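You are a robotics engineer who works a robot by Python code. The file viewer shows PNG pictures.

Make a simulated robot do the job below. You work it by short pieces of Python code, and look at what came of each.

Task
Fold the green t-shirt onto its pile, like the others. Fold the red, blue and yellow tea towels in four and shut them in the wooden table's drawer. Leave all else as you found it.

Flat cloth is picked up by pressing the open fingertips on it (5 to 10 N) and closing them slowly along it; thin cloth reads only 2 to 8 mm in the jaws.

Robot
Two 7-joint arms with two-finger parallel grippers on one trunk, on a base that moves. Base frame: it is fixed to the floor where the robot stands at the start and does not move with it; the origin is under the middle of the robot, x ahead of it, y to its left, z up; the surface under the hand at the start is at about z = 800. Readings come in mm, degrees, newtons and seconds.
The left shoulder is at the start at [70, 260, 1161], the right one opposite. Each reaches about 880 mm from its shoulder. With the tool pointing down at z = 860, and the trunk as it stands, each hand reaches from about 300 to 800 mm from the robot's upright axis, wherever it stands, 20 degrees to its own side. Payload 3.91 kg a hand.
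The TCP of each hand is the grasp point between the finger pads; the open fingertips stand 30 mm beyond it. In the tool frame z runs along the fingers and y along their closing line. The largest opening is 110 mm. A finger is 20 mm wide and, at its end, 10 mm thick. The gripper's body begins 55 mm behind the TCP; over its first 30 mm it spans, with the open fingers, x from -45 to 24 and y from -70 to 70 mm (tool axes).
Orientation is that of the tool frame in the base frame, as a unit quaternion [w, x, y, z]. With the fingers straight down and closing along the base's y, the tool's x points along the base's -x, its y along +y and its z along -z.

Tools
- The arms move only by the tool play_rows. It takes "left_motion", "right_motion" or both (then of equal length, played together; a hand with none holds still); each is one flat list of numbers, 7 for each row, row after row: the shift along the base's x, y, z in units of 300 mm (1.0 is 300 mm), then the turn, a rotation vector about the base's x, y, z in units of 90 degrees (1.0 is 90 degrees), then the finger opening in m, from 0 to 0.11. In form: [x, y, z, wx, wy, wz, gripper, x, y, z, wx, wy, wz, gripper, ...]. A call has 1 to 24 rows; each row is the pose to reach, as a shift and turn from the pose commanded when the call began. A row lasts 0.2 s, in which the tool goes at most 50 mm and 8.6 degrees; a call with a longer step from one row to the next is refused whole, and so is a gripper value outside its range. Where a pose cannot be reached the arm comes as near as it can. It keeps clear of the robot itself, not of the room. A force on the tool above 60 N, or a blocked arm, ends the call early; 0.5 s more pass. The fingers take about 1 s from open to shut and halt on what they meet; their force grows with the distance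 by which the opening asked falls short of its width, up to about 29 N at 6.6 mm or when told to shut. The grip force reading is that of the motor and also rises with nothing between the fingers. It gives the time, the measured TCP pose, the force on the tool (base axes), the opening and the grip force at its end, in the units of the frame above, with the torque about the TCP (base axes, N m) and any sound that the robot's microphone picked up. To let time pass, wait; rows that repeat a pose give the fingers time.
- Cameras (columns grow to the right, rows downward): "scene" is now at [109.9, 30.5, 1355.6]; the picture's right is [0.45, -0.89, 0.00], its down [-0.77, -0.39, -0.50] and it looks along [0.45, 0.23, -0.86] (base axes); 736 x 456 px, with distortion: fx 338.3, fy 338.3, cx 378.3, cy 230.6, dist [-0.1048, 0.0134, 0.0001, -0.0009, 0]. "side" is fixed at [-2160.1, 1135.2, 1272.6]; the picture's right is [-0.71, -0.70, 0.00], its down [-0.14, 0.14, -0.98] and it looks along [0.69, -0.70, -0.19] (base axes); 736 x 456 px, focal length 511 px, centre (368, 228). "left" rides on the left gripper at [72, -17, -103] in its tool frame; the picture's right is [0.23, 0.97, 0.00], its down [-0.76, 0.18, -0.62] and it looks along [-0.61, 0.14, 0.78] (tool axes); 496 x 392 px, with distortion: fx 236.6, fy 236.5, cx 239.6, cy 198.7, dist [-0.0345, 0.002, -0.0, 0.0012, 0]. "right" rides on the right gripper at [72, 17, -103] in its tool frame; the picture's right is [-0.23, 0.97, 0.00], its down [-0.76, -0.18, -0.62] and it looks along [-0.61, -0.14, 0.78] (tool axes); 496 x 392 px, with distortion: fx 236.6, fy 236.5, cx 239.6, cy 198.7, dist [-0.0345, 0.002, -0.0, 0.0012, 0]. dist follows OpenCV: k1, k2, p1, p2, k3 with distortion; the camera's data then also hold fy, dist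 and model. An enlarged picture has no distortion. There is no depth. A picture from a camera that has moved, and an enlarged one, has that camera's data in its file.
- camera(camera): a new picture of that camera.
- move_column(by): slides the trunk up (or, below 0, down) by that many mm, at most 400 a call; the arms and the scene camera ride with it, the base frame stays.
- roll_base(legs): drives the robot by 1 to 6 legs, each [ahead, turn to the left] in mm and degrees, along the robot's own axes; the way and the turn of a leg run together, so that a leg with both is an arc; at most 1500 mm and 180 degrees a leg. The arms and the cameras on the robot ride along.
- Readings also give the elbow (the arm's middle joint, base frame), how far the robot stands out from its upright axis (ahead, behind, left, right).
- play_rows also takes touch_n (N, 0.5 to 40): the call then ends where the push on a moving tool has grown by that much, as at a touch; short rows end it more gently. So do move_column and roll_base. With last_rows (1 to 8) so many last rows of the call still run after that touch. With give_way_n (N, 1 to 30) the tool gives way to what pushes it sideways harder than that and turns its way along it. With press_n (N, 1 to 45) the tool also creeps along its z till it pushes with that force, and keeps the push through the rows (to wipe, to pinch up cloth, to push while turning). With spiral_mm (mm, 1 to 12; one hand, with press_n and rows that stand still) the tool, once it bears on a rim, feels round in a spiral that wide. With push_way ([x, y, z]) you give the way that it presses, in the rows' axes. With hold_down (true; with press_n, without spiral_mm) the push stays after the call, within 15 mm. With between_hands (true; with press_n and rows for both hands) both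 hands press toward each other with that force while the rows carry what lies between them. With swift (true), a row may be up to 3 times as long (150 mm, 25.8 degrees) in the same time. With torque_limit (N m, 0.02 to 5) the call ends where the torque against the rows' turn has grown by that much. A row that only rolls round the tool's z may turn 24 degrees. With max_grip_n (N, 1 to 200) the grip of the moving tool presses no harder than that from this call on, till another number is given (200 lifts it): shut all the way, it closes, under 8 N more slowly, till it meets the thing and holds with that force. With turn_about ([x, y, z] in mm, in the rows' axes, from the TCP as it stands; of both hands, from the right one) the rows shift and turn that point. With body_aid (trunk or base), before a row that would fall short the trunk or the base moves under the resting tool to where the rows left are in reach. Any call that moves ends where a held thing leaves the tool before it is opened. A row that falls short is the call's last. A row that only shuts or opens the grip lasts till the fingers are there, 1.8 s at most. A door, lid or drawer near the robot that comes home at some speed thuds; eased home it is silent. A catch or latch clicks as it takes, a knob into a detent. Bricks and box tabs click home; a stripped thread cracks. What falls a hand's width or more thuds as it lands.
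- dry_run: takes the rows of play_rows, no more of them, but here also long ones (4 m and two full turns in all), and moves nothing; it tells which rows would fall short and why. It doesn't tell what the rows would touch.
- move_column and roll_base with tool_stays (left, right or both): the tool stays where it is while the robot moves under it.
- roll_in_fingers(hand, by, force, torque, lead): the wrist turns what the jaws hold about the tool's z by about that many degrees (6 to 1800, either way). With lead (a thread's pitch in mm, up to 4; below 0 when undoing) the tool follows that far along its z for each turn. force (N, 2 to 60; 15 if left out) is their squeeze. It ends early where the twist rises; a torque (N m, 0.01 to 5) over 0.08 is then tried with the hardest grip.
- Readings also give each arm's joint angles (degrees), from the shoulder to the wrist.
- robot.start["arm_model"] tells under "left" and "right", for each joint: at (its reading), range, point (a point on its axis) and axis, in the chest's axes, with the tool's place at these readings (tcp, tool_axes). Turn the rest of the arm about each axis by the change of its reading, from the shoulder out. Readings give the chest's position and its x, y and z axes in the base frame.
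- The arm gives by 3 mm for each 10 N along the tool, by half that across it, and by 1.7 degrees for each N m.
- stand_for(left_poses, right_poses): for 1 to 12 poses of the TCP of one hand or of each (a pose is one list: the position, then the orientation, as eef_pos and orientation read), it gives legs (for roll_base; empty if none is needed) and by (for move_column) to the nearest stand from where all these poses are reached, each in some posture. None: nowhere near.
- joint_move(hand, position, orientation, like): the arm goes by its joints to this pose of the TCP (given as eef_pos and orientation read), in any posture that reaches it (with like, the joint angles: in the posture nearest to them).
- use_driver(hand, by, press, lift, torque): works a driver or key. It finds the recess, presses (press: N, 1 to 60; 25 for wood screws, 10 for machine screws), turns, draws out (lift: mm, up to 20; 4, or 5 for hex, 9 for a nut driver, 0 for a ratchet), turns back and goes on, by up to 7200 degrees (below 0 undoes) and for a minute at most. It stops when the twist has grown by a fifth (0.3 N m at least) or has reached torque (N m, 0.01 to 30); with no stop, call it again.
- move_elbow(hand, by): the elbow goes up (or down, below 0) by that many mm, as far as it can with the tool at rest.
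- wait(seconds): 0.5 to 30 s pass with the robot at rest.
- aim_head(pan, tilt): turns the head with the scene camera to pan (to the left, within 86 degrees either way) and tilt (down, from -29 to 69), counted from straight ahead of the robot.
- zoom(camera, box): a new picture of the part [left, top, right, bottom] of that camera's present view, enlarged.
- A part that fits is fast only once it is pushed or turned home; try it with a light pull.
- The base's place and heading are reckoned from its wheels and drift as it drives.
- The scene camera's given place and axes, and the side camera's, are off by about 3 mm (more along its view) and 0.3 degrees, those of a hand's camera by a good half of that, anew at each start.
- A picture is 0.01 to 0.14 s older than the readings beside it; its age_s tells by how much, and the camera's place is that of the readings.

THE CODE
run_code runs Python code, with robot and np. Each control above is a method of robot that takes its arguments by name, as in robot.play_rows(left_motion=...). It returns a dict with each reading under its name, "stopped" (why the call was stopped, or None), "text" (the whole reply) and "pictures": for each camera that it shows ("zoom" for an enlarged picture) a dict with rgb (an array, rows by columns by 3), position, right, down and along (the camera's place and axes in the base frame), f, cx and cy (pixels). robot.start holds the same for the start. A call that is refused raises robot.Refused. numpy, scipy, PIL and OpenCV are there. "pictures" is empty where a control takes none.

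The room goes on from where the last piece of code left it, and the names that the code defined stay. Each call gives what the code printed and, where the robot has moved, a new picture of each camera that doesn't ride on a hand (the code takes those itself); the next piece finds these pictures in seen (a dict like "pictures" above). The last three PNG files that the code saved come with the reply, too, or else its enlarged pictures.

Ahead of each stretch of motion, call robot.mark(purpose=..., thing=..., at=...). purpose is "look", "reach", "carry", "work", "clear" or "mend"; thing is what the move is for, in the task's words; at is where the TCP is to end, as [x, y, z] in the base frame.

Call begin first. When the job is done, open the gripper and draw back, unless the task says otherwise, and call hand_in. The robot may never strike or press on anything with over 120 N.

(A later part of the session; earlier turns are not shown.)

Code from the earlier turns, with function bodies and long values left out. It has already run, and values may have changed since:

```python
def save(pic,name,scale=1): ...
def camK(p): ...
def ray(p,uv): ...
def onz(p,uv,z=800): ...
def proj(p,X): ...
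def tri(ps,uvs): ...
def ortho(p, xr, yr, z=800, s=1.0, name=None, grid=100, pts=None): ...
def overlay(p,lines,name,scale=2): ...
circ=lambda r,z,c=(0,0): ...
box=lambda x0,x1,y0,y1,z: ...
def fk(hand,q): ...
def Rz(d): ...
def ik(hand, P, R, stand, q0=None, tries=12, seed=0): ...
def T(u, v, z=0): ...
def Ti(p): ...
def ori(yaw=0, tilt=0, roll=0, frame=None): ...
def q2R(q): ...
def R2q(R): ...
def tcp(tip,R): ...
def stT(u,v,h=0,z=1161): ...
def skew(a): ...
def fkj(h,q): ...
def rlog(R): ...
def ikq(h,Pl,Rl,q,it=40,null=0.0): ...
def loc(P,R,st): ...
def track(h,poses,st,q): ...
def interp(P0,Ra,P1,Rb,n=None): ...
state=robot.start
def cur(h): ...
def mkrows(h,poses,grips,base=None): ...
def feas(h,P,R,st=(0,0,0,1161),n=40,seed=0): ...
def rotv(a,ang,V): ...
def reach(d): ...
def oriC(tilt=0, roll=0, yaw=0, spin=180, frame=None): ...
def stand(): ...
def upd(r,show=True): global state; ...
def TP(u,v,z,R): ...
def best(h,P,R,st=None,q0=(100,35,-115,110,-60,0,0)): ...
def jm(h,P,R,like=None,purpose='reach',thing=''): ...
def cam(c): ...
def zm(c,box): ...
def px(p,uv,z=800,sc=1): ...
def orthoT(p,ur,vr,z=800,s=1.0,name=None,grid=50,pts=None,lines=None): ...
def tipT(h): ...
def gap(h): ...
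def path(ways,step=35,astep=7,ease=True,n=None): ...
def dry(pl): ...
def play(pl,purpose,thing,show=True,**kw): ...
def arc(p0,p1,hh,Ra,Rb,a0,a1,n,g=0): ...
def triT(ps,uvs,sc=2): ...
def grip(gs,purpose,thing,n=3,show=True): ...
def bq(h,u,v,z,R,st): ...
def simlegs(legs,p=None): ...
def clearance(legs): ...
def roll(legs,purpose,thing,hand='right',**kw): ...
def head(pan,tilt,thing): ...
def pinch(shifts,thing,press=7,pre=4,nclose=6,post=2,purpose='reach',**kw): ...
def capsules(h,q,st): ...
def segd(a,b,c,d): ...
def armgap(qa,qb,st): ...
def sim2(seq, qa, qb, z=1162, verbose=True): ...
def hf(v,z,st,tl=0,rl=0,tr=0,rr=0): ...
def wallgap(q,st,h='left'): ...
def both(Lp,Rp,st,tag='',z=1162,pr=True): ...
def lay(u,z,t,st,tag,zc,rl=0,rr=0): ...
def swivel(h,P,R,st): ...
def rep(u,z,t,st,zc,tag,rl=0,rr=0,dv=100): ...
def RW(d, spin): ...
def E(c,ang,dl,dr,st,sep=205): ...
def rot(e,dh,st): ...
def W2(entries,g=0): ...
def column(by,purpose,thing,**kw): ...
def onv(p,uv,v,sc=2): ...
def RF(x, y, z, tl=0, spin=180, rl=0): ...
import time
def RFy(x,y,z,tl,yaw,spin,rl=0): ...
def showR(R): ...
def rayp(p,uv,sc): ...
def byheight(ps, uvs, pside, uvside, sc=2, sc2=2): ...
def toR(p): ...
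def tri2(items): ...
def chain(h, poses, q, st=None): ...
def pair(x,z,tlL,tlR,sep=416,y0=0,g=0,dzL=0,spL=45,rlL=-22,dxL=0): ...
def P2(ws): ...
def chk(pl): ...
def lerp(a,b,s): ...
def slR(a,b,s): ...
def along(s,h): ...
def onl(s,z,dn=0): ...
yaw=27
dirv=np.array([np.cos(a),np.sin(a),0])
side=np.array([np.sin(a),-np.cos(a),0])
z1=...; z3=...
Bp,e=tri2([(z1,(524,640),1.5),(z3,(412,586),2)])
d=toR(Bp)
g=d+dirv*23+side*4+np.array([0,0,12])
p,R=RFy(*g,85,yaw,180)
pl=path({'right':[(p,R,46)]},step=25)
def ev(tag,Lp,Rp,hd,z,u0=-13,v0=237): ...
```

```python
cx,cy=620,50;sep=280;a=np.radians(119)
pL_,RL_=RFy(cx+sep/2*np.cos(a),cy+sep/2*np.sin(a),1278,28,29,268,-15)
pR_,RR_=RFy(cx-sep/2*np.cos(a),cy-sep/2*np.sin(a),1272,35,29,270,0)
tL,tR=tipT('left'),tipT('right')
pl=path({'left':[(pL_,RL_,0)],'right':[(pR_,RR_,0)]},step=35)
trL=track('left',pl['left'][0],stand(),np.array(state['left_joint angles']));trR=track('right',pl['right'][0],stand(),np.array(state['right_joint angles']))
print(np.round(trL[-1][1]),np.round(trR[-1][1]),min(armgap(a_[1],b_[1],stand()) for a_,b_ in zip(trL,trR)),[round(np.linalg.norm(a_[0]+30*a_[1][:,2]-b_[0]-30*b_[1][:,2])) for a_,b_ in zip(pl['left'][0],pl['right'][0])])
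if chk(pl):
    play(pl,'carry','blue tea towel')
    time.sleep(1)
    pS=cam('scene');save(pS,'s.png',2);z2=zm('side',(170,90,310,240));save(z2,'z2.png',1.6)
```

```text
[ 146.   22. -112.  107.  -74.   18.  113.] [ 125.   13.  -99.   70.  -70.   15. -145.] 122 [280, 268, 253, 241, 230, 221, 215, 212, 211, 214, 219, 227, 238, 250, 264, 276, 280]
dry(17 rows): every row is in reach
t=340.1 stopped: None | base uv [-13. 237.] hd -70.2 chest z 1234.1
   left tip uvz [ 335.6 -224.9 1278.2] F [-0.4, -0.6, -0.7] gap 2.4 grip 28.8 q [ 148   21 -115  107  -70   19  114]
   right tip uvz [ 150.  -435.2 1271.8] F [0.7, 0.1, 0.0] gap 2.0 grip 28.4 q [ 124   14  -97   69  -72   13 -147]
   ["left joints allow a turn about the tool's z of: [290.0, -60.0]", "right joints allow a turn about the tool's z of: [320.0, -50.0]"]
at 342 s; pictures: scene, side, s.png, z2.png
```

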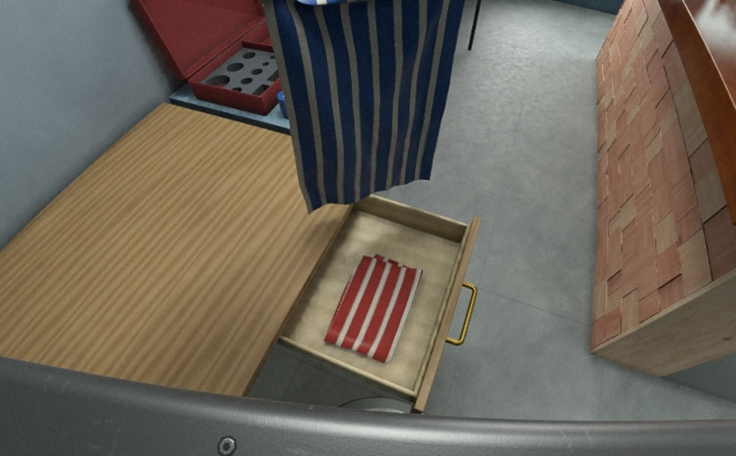

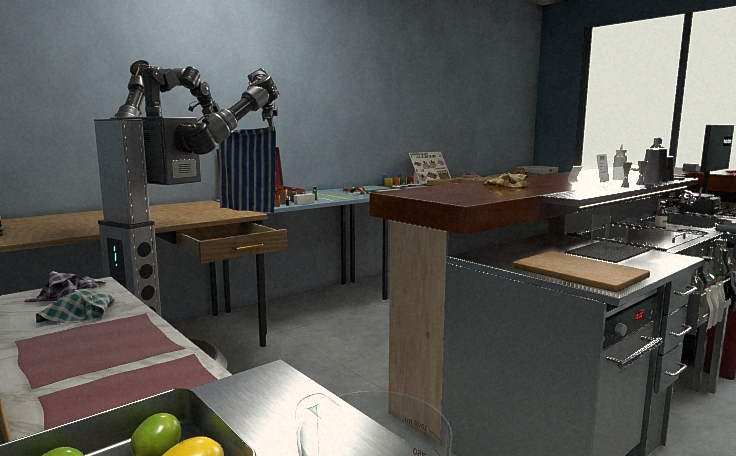

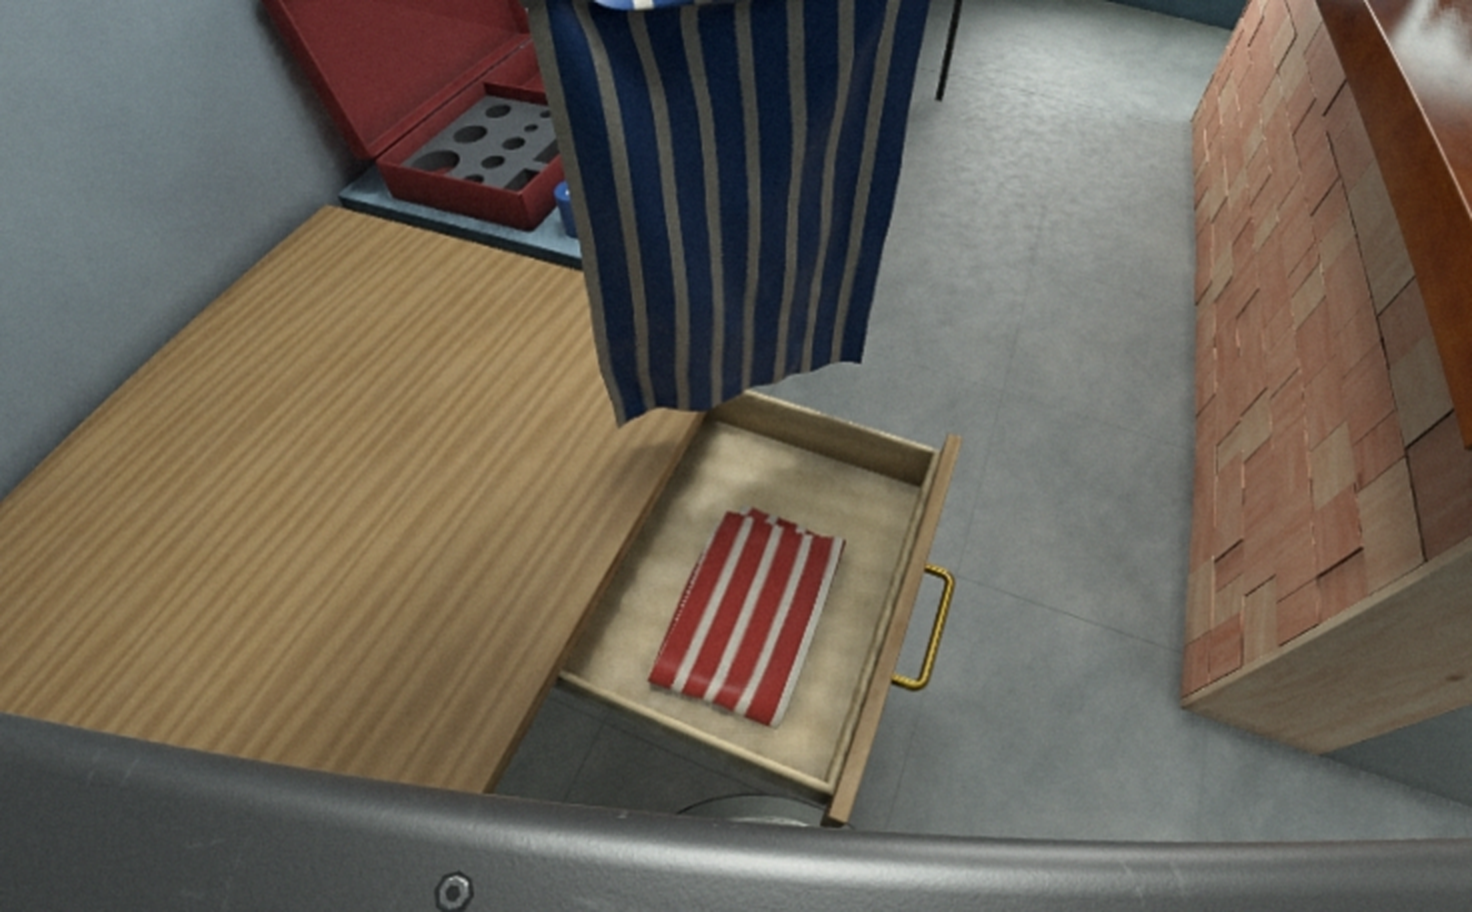

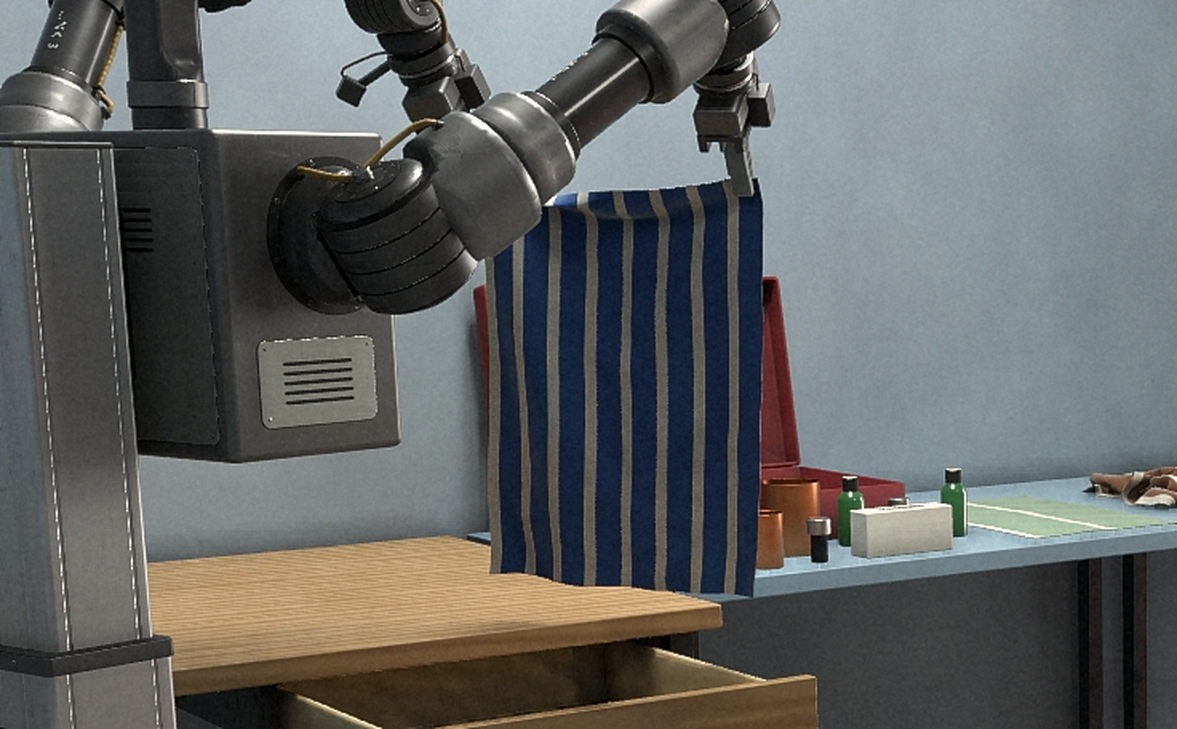

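```python
roll([[70,41]],'carry','blue tea towel')
time.sleep(1.5)
vc=-68
def pb(u,z,tl,tr_,rl=-15,dz=5): return ((u,vc+141,z+dz),oriC(tl,rl,0,270),0),((u,vc-141,z),oriC(tr_,0,0,270),0)
ws=[pb(612,1248,28,35),pb(598,1226,27,32),pb(520,1165,20,24),pb(420,1090,10,12),pb(342,1030,3,4)]
pl=path(P2(ws),step=28)
if chk(pl):
    play(pl,'work','blue tea towel')
    pS=cam('scene');save(pS,'s.png',2)
    orthoT(pS,(280,680),(-320,180),z=803,s=2.2,name='o.png')
```

```text
t=345.1 stopped: None | base uv [ 29. 182.] hd -28.8 chest z 1234.1
   left tip uvz [ 598.3   70.4 1278.2] F [-0.1, -0.2, -0.8] gap 2.4 grip 29.1 q [ 148   21 -115  107  -70   19  114]
   right tip uvz [ 598.9 -210.3 1271.7] F [0.0, 0.3, -0.1] gap 2.0 grip 29.1 q [ 124   14  -97   69  -72   13 -147]
dry(16 rows): left hand would fall short: row 16 (row 16: joint 3, 4 at its end (1 is at the shoulder); short by 8.0 mm and 0.0 degrees; the last pose is in reach with the trunk moved by -50.0 mm; with body_aid the robot looks for a place from which the rows are in reach)
at 347 s; pictures: scene, side
```

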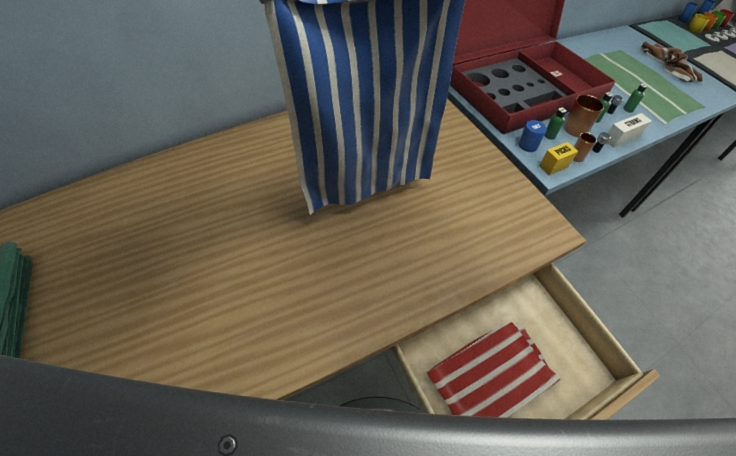

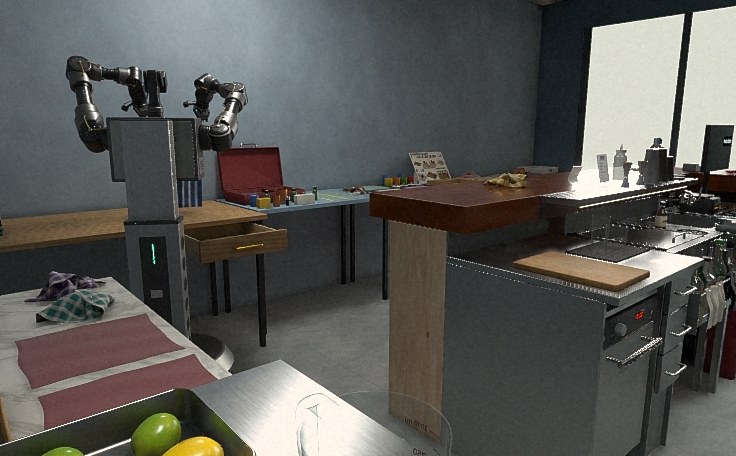

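```python
ws=[pb(612,1248,28,35),pb(598,1226,27,32),pb(520,1165,16,22),pb(425,1090,2,8),pb(355,1032,-8,-4,rl=-8)]
pl=path(P2(ws),step=28)
if chk(pl):
    play(pl,'work','blue tea towel')
    pS=cam('scene');save(pS,'s.png',2)
    orthoT(pS,(280,680),(-320,180),z=803,s=2.2,name='o.png')
```

```text
dry(15 rows): every row is in reach
t=351.4 stopped: None | base uv [ 29. 182.] hd -28.8 chest z 1234.1
   left tip uvz [ 355.4   73.2 1036.7] F [0.0, -0.8, 0.0] gap 2.4 grip 29.3 q [ 122   15 -108  136  -50   13  150]
   right tip uvz [ 355.1 -208.4 1032. ] F [0.3, 0.7, 0.1] gap 2.0 grip 29.2 q [ 119   24 -116  112  -70   23 -123]
   ["left joints allow a turn about the tool's z of: [320.0, -20.0]", "right joints allow a turn about the tool's z of: [290.0, -50.0]"]
at 352 s; pictures: scene, side, s.png, o.png
```

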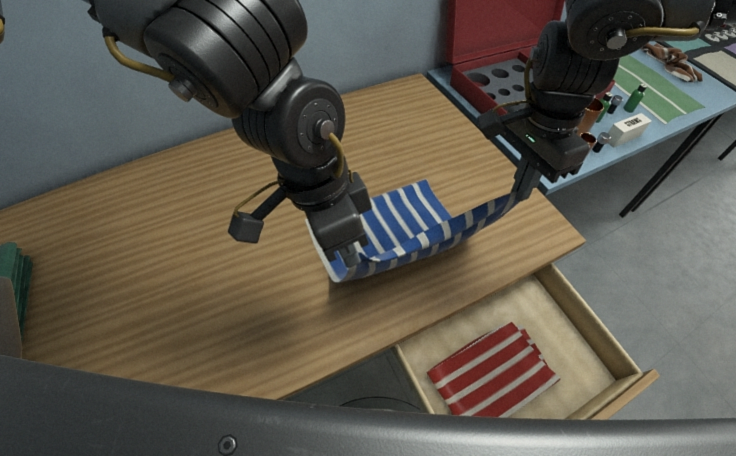

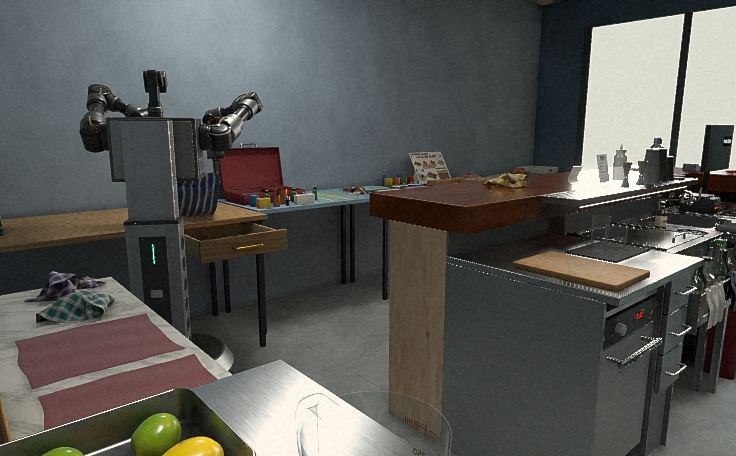

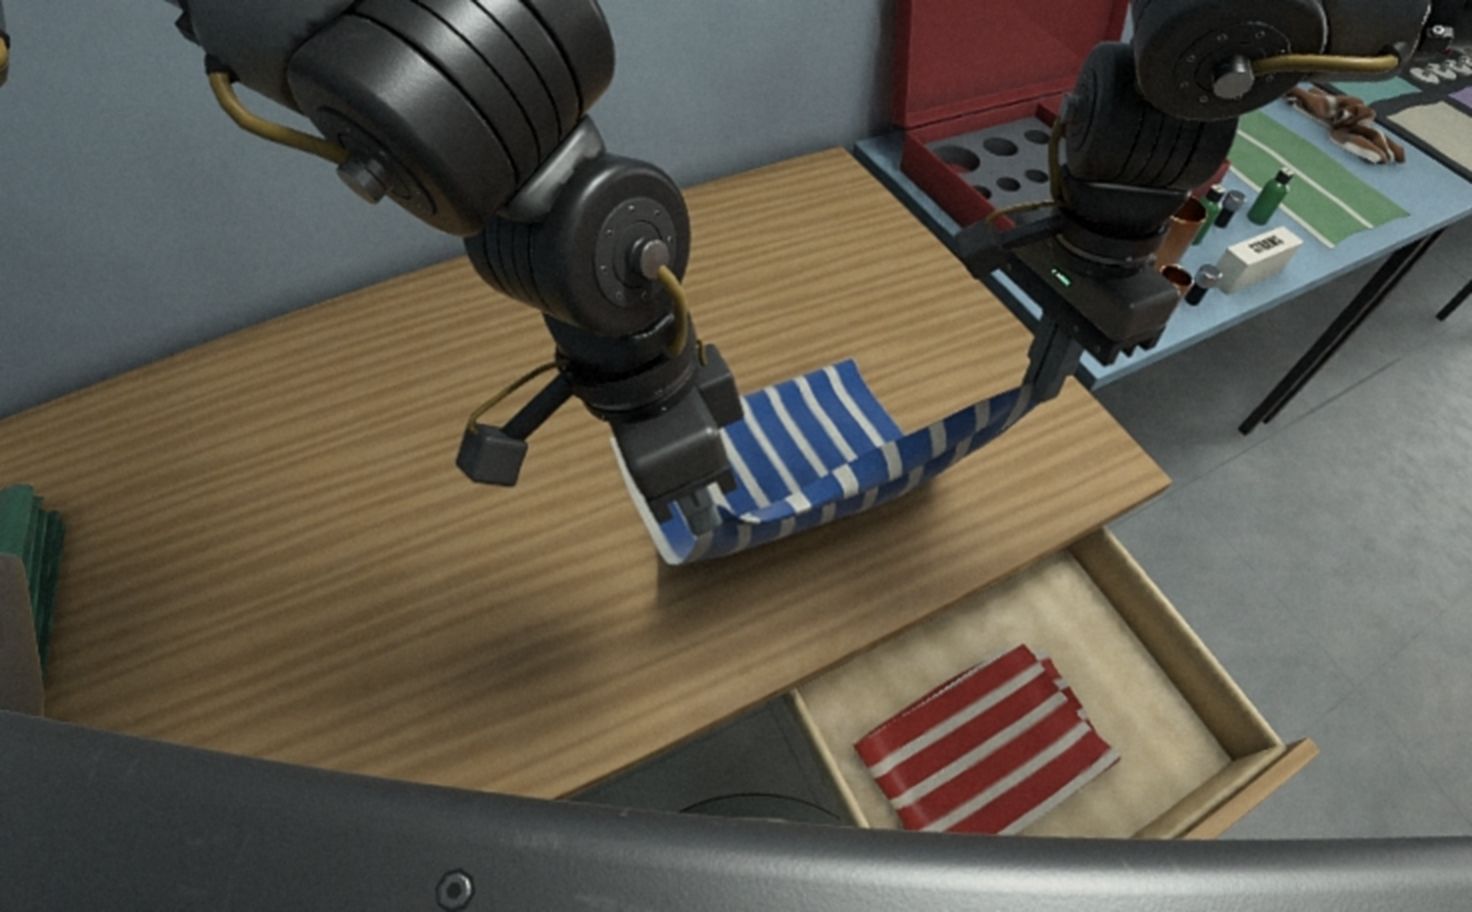

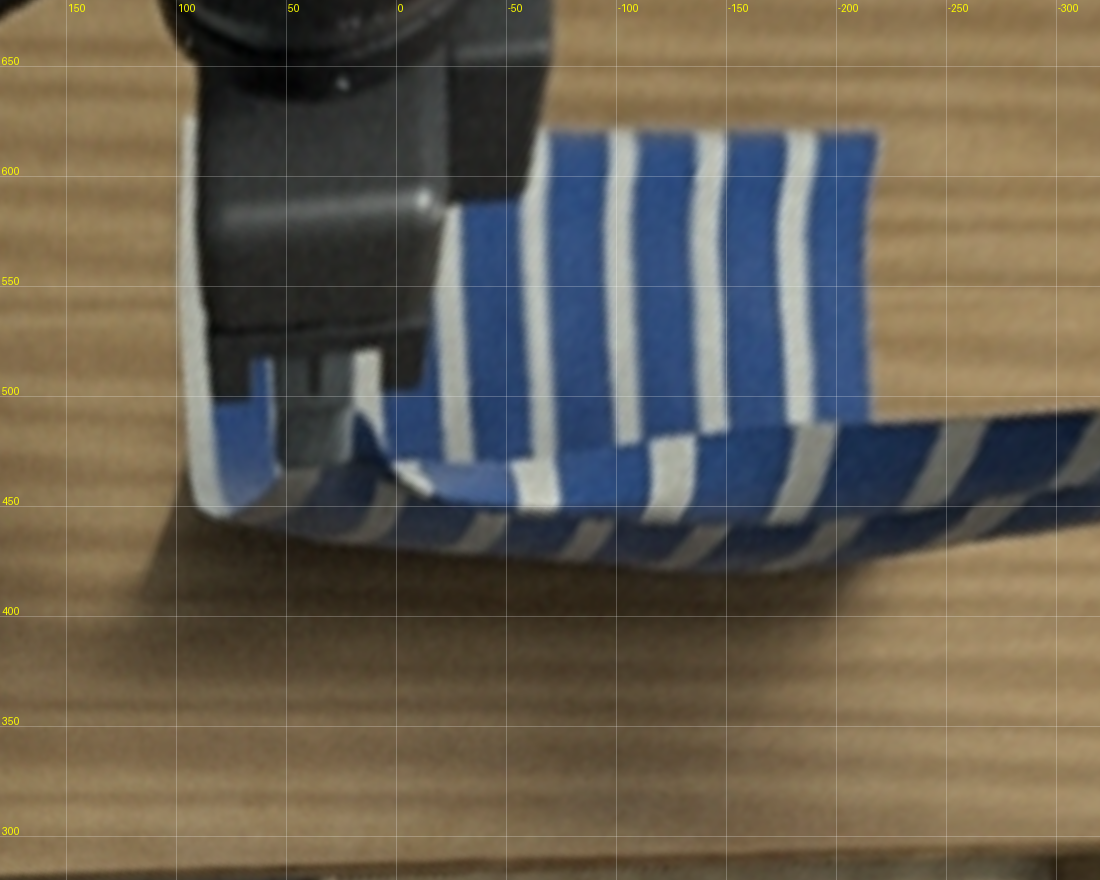

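```python
for z,k,hd in [(1234,dict(u0=29,v0=182),-28.8),(1160,dict(u0=29,v0=182),-28.8),(1234,dict(u0=75,v0=157),-28.8)]:
  vL=98;vR=-214;uN=394;uF=617
  ev('f1 end  ',(uF-20,vL-15,812,oriC(0,-10,0,270)),(uF-22,vR+12,812,oriC(5,0,0,270)),hd,z,**k)
  ev('f2 start',(uF-40,vL-15,802,oriC(-5,0,0,180)),(uN+40,vL-15,802,oriC(18,0,0,180)),hd,z,**k)
  ev('f2 top',(uF-40,vL-150,930,oriC(-5,-5,0,180)),(uN+40,vL-150,930,oriC(18,0,0,180)),hd,z,**k)
  ev('f2 end  ',(uF-40,vR+35,812,oriC(-5,-20,0,180)),(uN+40,vR+35,812,oriC(18,10,0,180)),hd,z,**k)
```

```text
f1 end   -28.8 1234 L 0.0 [81, 30, -103, 92, -63, -8, 89] R 0.2 [86, -12, -140, 33, -49, 34, -146] gap 161
f2 start -28.8 1234 L 0.0 [85, 21, -112, 85, -66, 3, 3] R 0.1 [80, -15, -111, 96, -70, -29, -9] gap 61
f2 top -28.8 1234 L 0.0 [99, 5, -113, 72, -66, 20, 7] R 0.0 [102, 5, -111, 116, -64, -15, -10] gap 58
f2 end   -28.8 1234 L 0.1 [79, -10, -107, 34, -54, 16, -12] R 0.0 [78, 30, -102, 101, -53, -17, -52] gap 52
f1 end   -28.8 1160 L 0.0 [92, 31, -106, 99, -65, -2, 96] R 0.2 [95, -9, -134, 44, -54, 32, -146] gap 152
f2 start -28.8 1160 L 0.0 [96, 22, -114, 92, -67, 9, 9] R 0.1 [94, -16, -110, 104, -68, -19, 1] gap 63
f2 top -28.8 1160 L 0.0 [108, 5, -115, 74, -67, 28, 9] R 0.0 [113, 6, -108, 118, -63, -5, -7] gap 59
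f2 end   -28.8 1160 L 0.1 [87, -5, -105, 46, -58, 16, -6] R 0.0 [89, 31, -103, 108, -57, -12, -43] gap 62
f1 end   -28.8 1234 L 0.0 [81, 33, -104, 105, -63, -14, 97] R 0.1 [89, -2, -124, 58, -56, 13, -143] gap 155
f2 start -28.8 1234 L 0.0 [85, 24, -112, 99, -66, -3, 12] R 0.1 [81, -19, -114, 103, -73, -31, 4] gap 54
f2 top -28.8 1234 L 0.0 [100, 10, -111, 88, -65, 14, 18] R 0.0 [105, 1, -112, 125, -65, -18, 3] gap 60
f2 end   -28.8 1234 L 0.0 [78, 0, -101, 59, -55, 1, -3] R 0.0 [77, 32, -103, 112, -55, -24, -46] gap 61
at 352 s; pictures: none, as the robot has not moved
```

```python
L0,R0=tipT('left'),tipT('right');Lr0,Rr0=cur('left')[1],cur('right')[1]
L1=np.array([588,80,822.]);R1=np.array([589,-203,819.]);Lr1=oriC(-8,-8,0,270);Rr1=oriC(5,0,0,270)
w={'left':[(lerp(L0,L1,.5)+[0,0,25],slR(Lr0,Lr1,.5),0),(L1,Lr1,0)],'right':[(lerp(R0,R1,.5)+[0,0,25],slR(Rr0,Rr1,.5),0),(R1,Rr1,0)]}
pl=path(w,step=26)
if chk(pl): play(pl,'work','blue tea towel')
zz=zm('scene',(270,140,500,320));save(zz,'s.png',2)
orthoT(zz,(350,680),(-280,160),z=805,s=2.6,name='o.png')
pL=cam('left');save(pL,'l.png',1.6)
```

```text
dry(15 rows): every row is in reach
t=355.2 stopped: None | base uv [ 29. 182.] hd -28.8 chest z 1234.6
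   left tip uvz [587.7  80.4 822.7] F [-0.3, -0.6, 0.1] gap 2.4 grip 29.3 q [  94   23 -126   90  -47   11   96]
   right tip uvz [ 589.1 -203.3  819.1] F [0.0, 0.5, 0.2] gap 2.0 grip 28.8 q [  87   -9 -135   36  -52   30 -150]
   ["left joints allow a turn about the tool's z of: [270.0, -80.0]", "right joints allow a turn about the tool's z of: [340.0, -30.0]"]
at 355 s; pictures: scene, side, s.png, o.png, l.png
```

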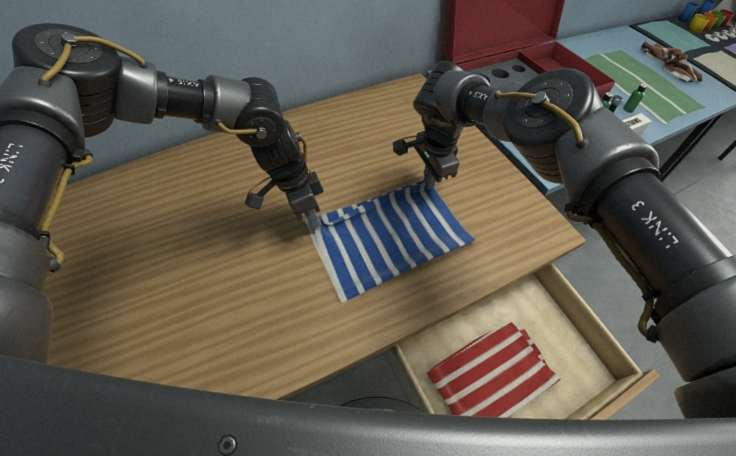

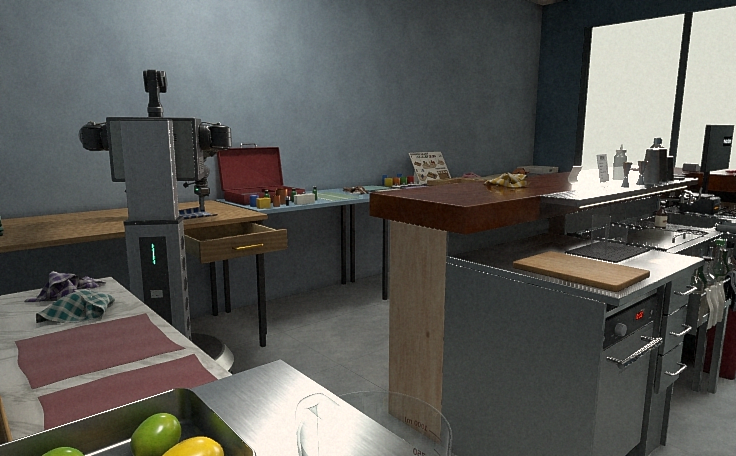

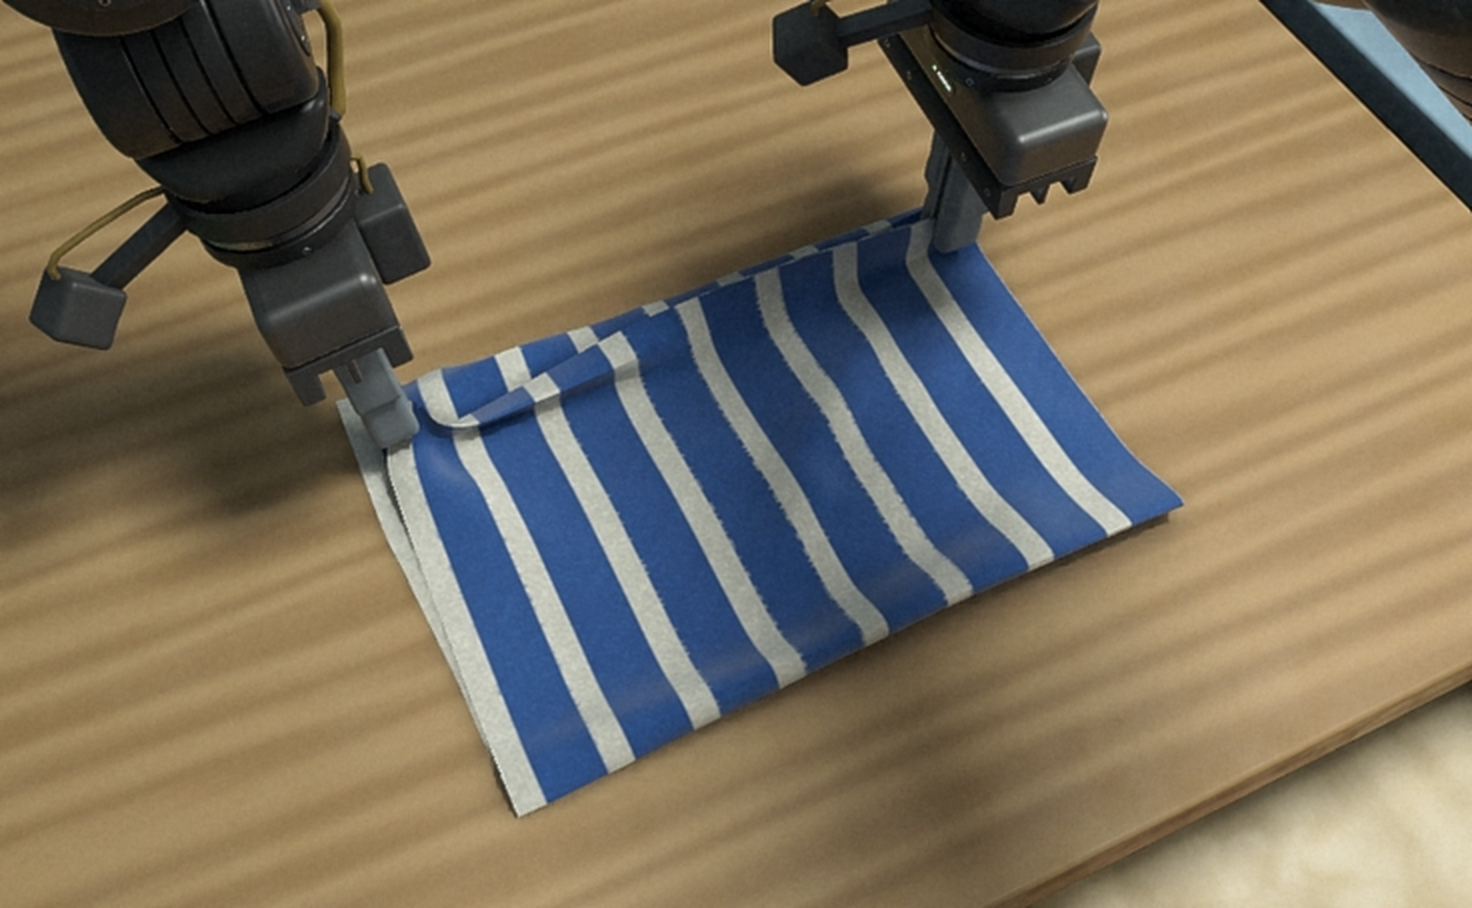

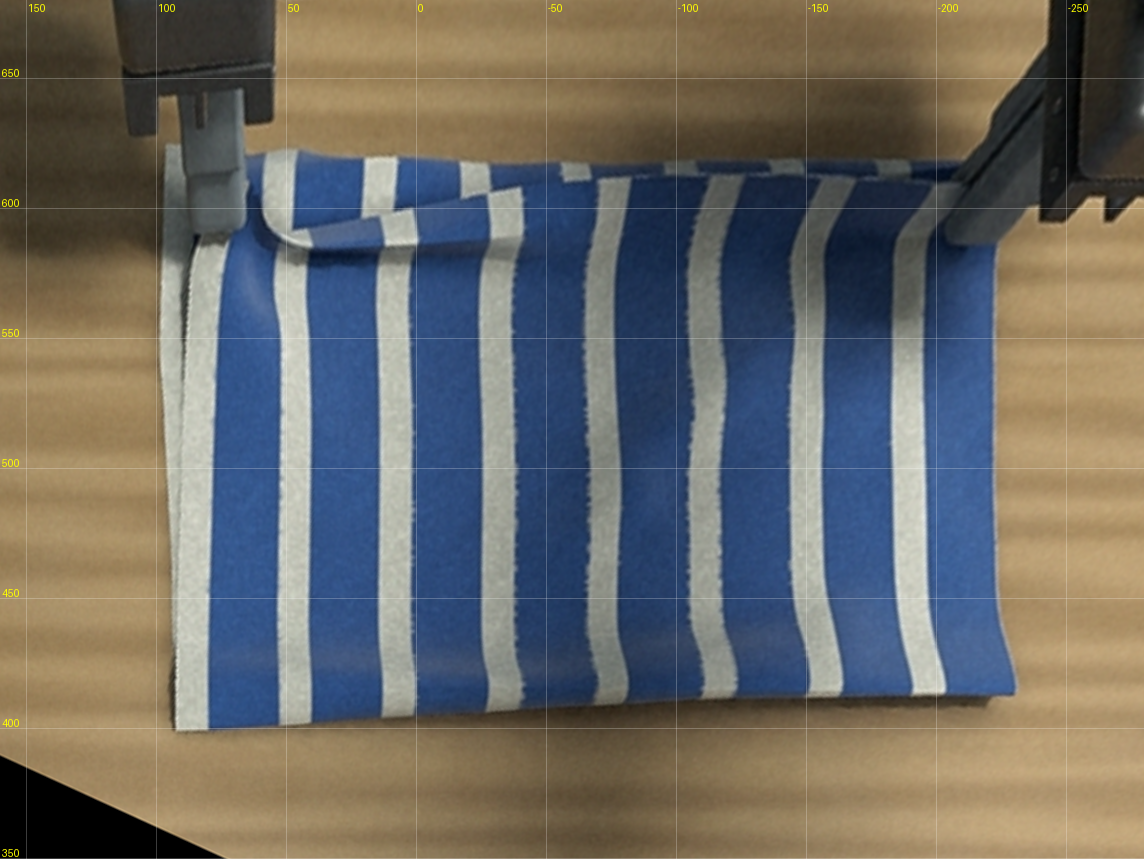

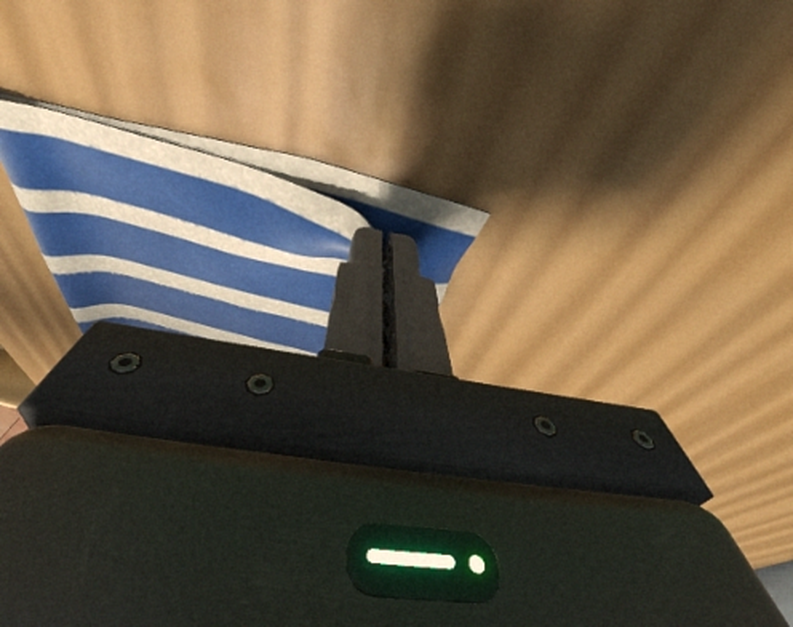

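```python
Lr,Rr=cur('left')[1],cur('right')[1]
RFar=oriC(-5,0,0,180);RNear=oriC(18,0,0,180)
pl=path({'left':[((592,83,812),Lr,0),((594,83,812),Lr,20),((606,84,822),Lr,26),((604,88,855),oriC(-6,-4,0,255),32),((590,90,870),oriC(-5,0,0,215),40),((578,86,862),RFar,44)],
         'right':[((592,-201,810),Rr,0),((593,-201,810),Rr,22),((603,-201,820),oriC(8,0,0,270),28),((590,-190,860),oriC(10,0,0,262),34),((490,-60,885),oriC(16,0,0,220),40),((426,78,862),RNear,44)]},step=32,astep=8)
trL=track('left',pl['left'][0],stand(),np.array(state['left_joint angles']));trR=track('right',pl['right'][0],stand(),np.array(state['right_joint angles']))
print([armgap(a_[1],b_[1],stand()) for a_,b_ in zip(trL,trR)])
if chk(pl):
    play(pl,'reach','blue tea towel')
    zz=zm('scene',(270,140,500,320));save(zz,'s.png',2)
    pL=cam('left');pR=cam('right')
    orthoT(pL,(380,660),(-60,160),z=804,s=3,name='oL.png',grid=20);orthoT(pR,(380,660),(-60,160),z=804,s=3,name='oR.png',grid=20)
```

```text
[155, 155, 156, 151, 142, 127, 110, 94, 82, 73, 66, 63, 62, 64, 68, 69]
dry(16 rows): every row is in reach
t=359.0 stopped: None | base uv [ 29. 182.] hd -28.8 chest z 1231.6
   left tip uvz [578.   85.9 862. ] F [0.1, -0.6, 0.0] gap 43.2 grip 0.1 q [ 100   19 -125   93  -57   13   12]
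   right tip uvz [426.3  77.8 861.8] F [0.3, 0.3, 0.3] gap 42.4 grip 0.0 q [  91  -14 -110  106  -71  -23    1]
   ["left joints allow a turn about the tool's z of: [190.0, -170.0]", "right joints allow a turn about the tool's z of: [170.0, -180.0]"]
at 359 s; pictures: scene, side, s.png, oL.png, oR.png
```

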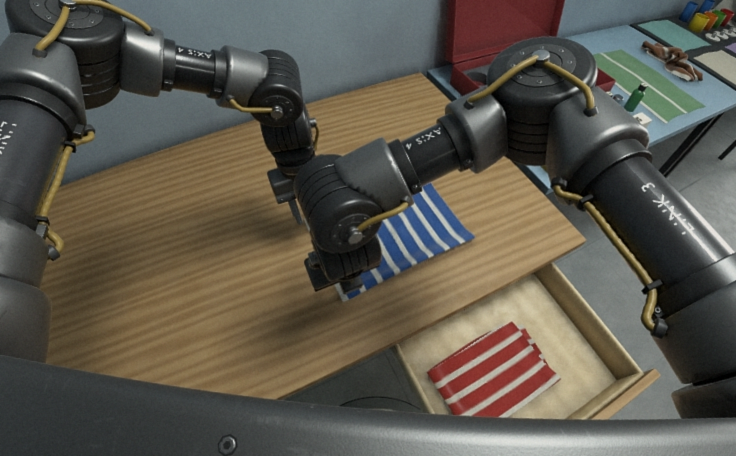

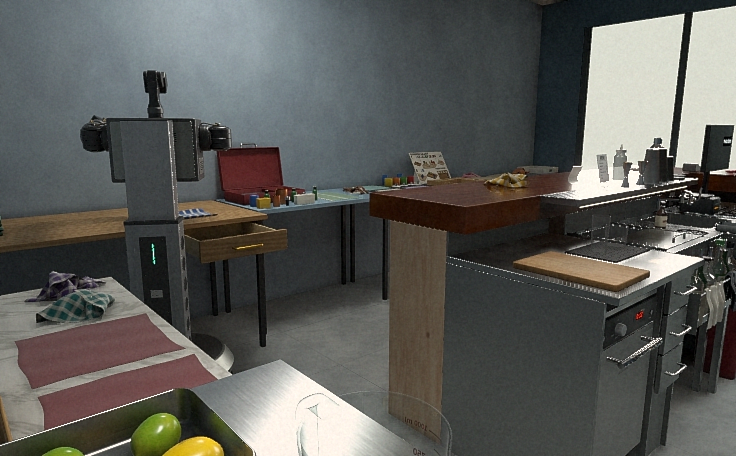

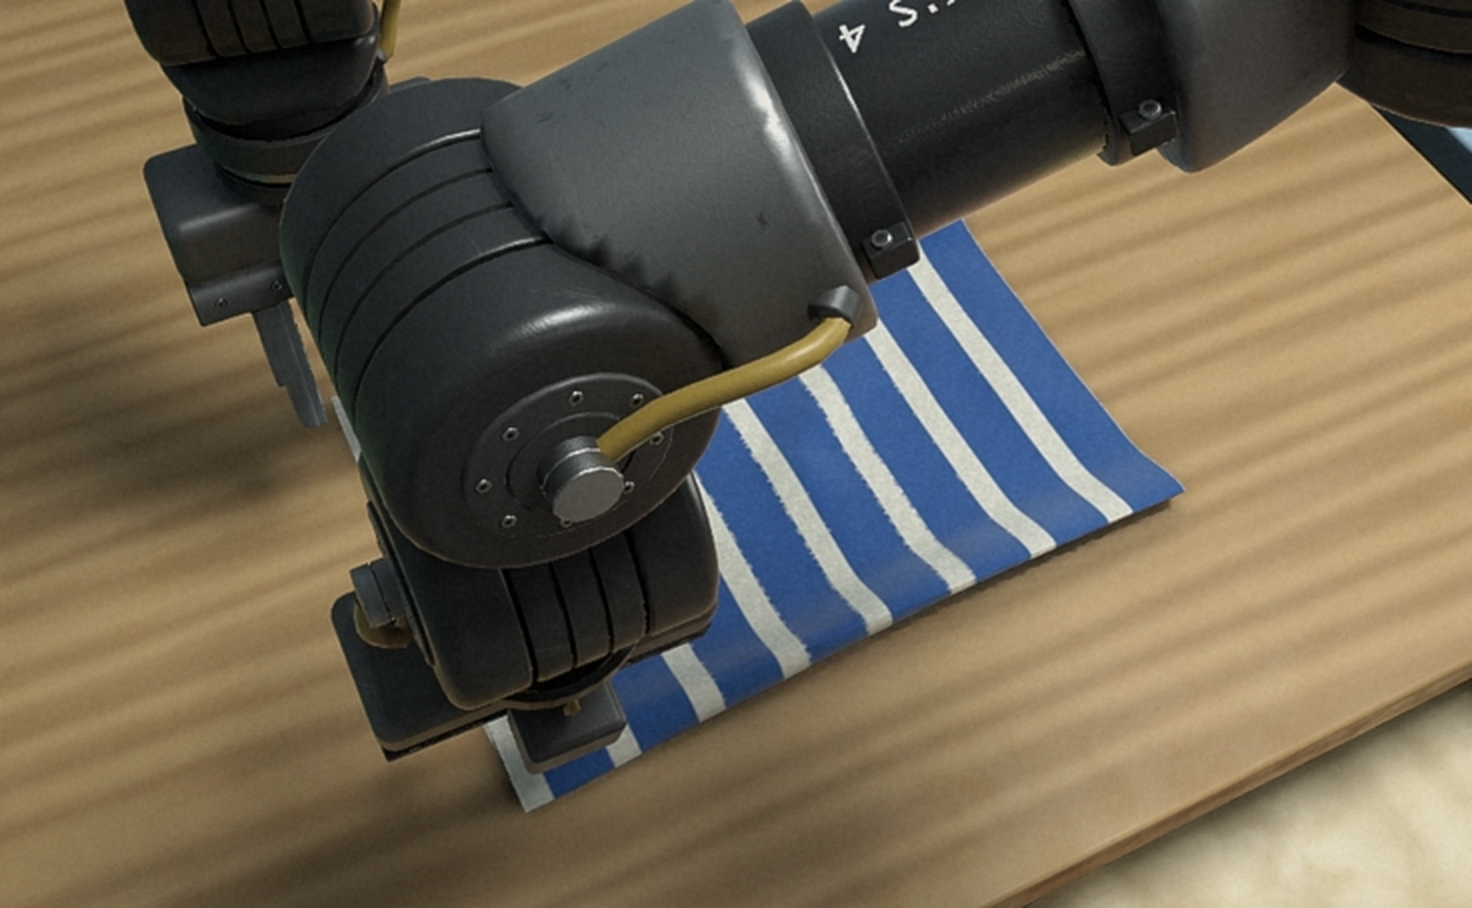

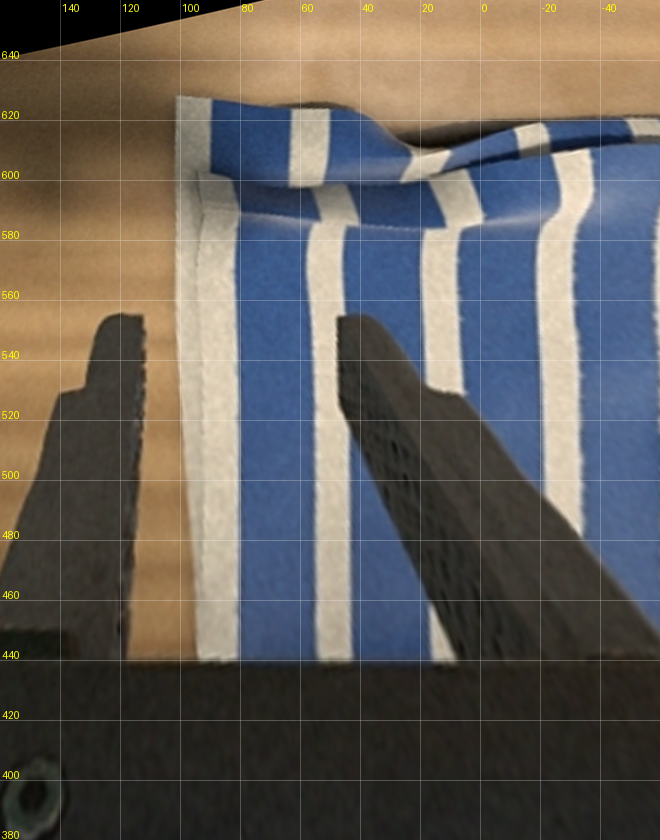

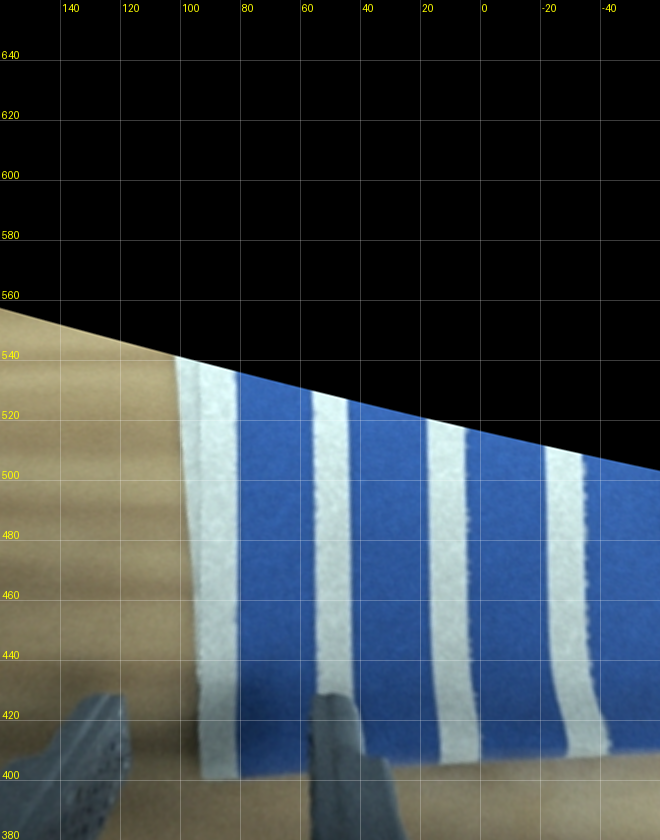

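```python
save(pL,'l0.png',1.6)
pl=path({'left':[((568,86,809),RFar,46)],'right':[((437,79,812),RNear,46)]},step=25)
if chk(pl):
    play(pl,'reach','blue tea towel',show=False)
    pinch({'left':(0,-21),'right':(0,-21)},'blue tea towel',press=8,nclose=7)
    pL=cam('left');pR=cam('right');save(pL,'l.png',1.6);save(pR,'r.png',1.6)
```

```text
dry(5 rows): every row is in reach
t=363.2 stopped: None | base uv [ 29. 182.] hd -28.8 chest z 1231.8
   left tip uvz [567.7  65.5 802.8] F [-0.2, 1.3, 7.7] gap 3.2 grip 28.7 q [  92   14 -125   86  -54    9   11]
   right tip uvz [436.5  59.5 805.1] F [0.7, 2.3, 7.3] gap 7.2 grip 8.0 q [  84  -12 -115   99  -65  -27   -9]
   ["left joints allow a turn about the tool's z of: [190.0, -170.0]", "right joints allow a turn about the tool's z of: [190.0, -170.0]"]
at 363 s; pictures: scene, side, l0.png, l.png, r.png
```

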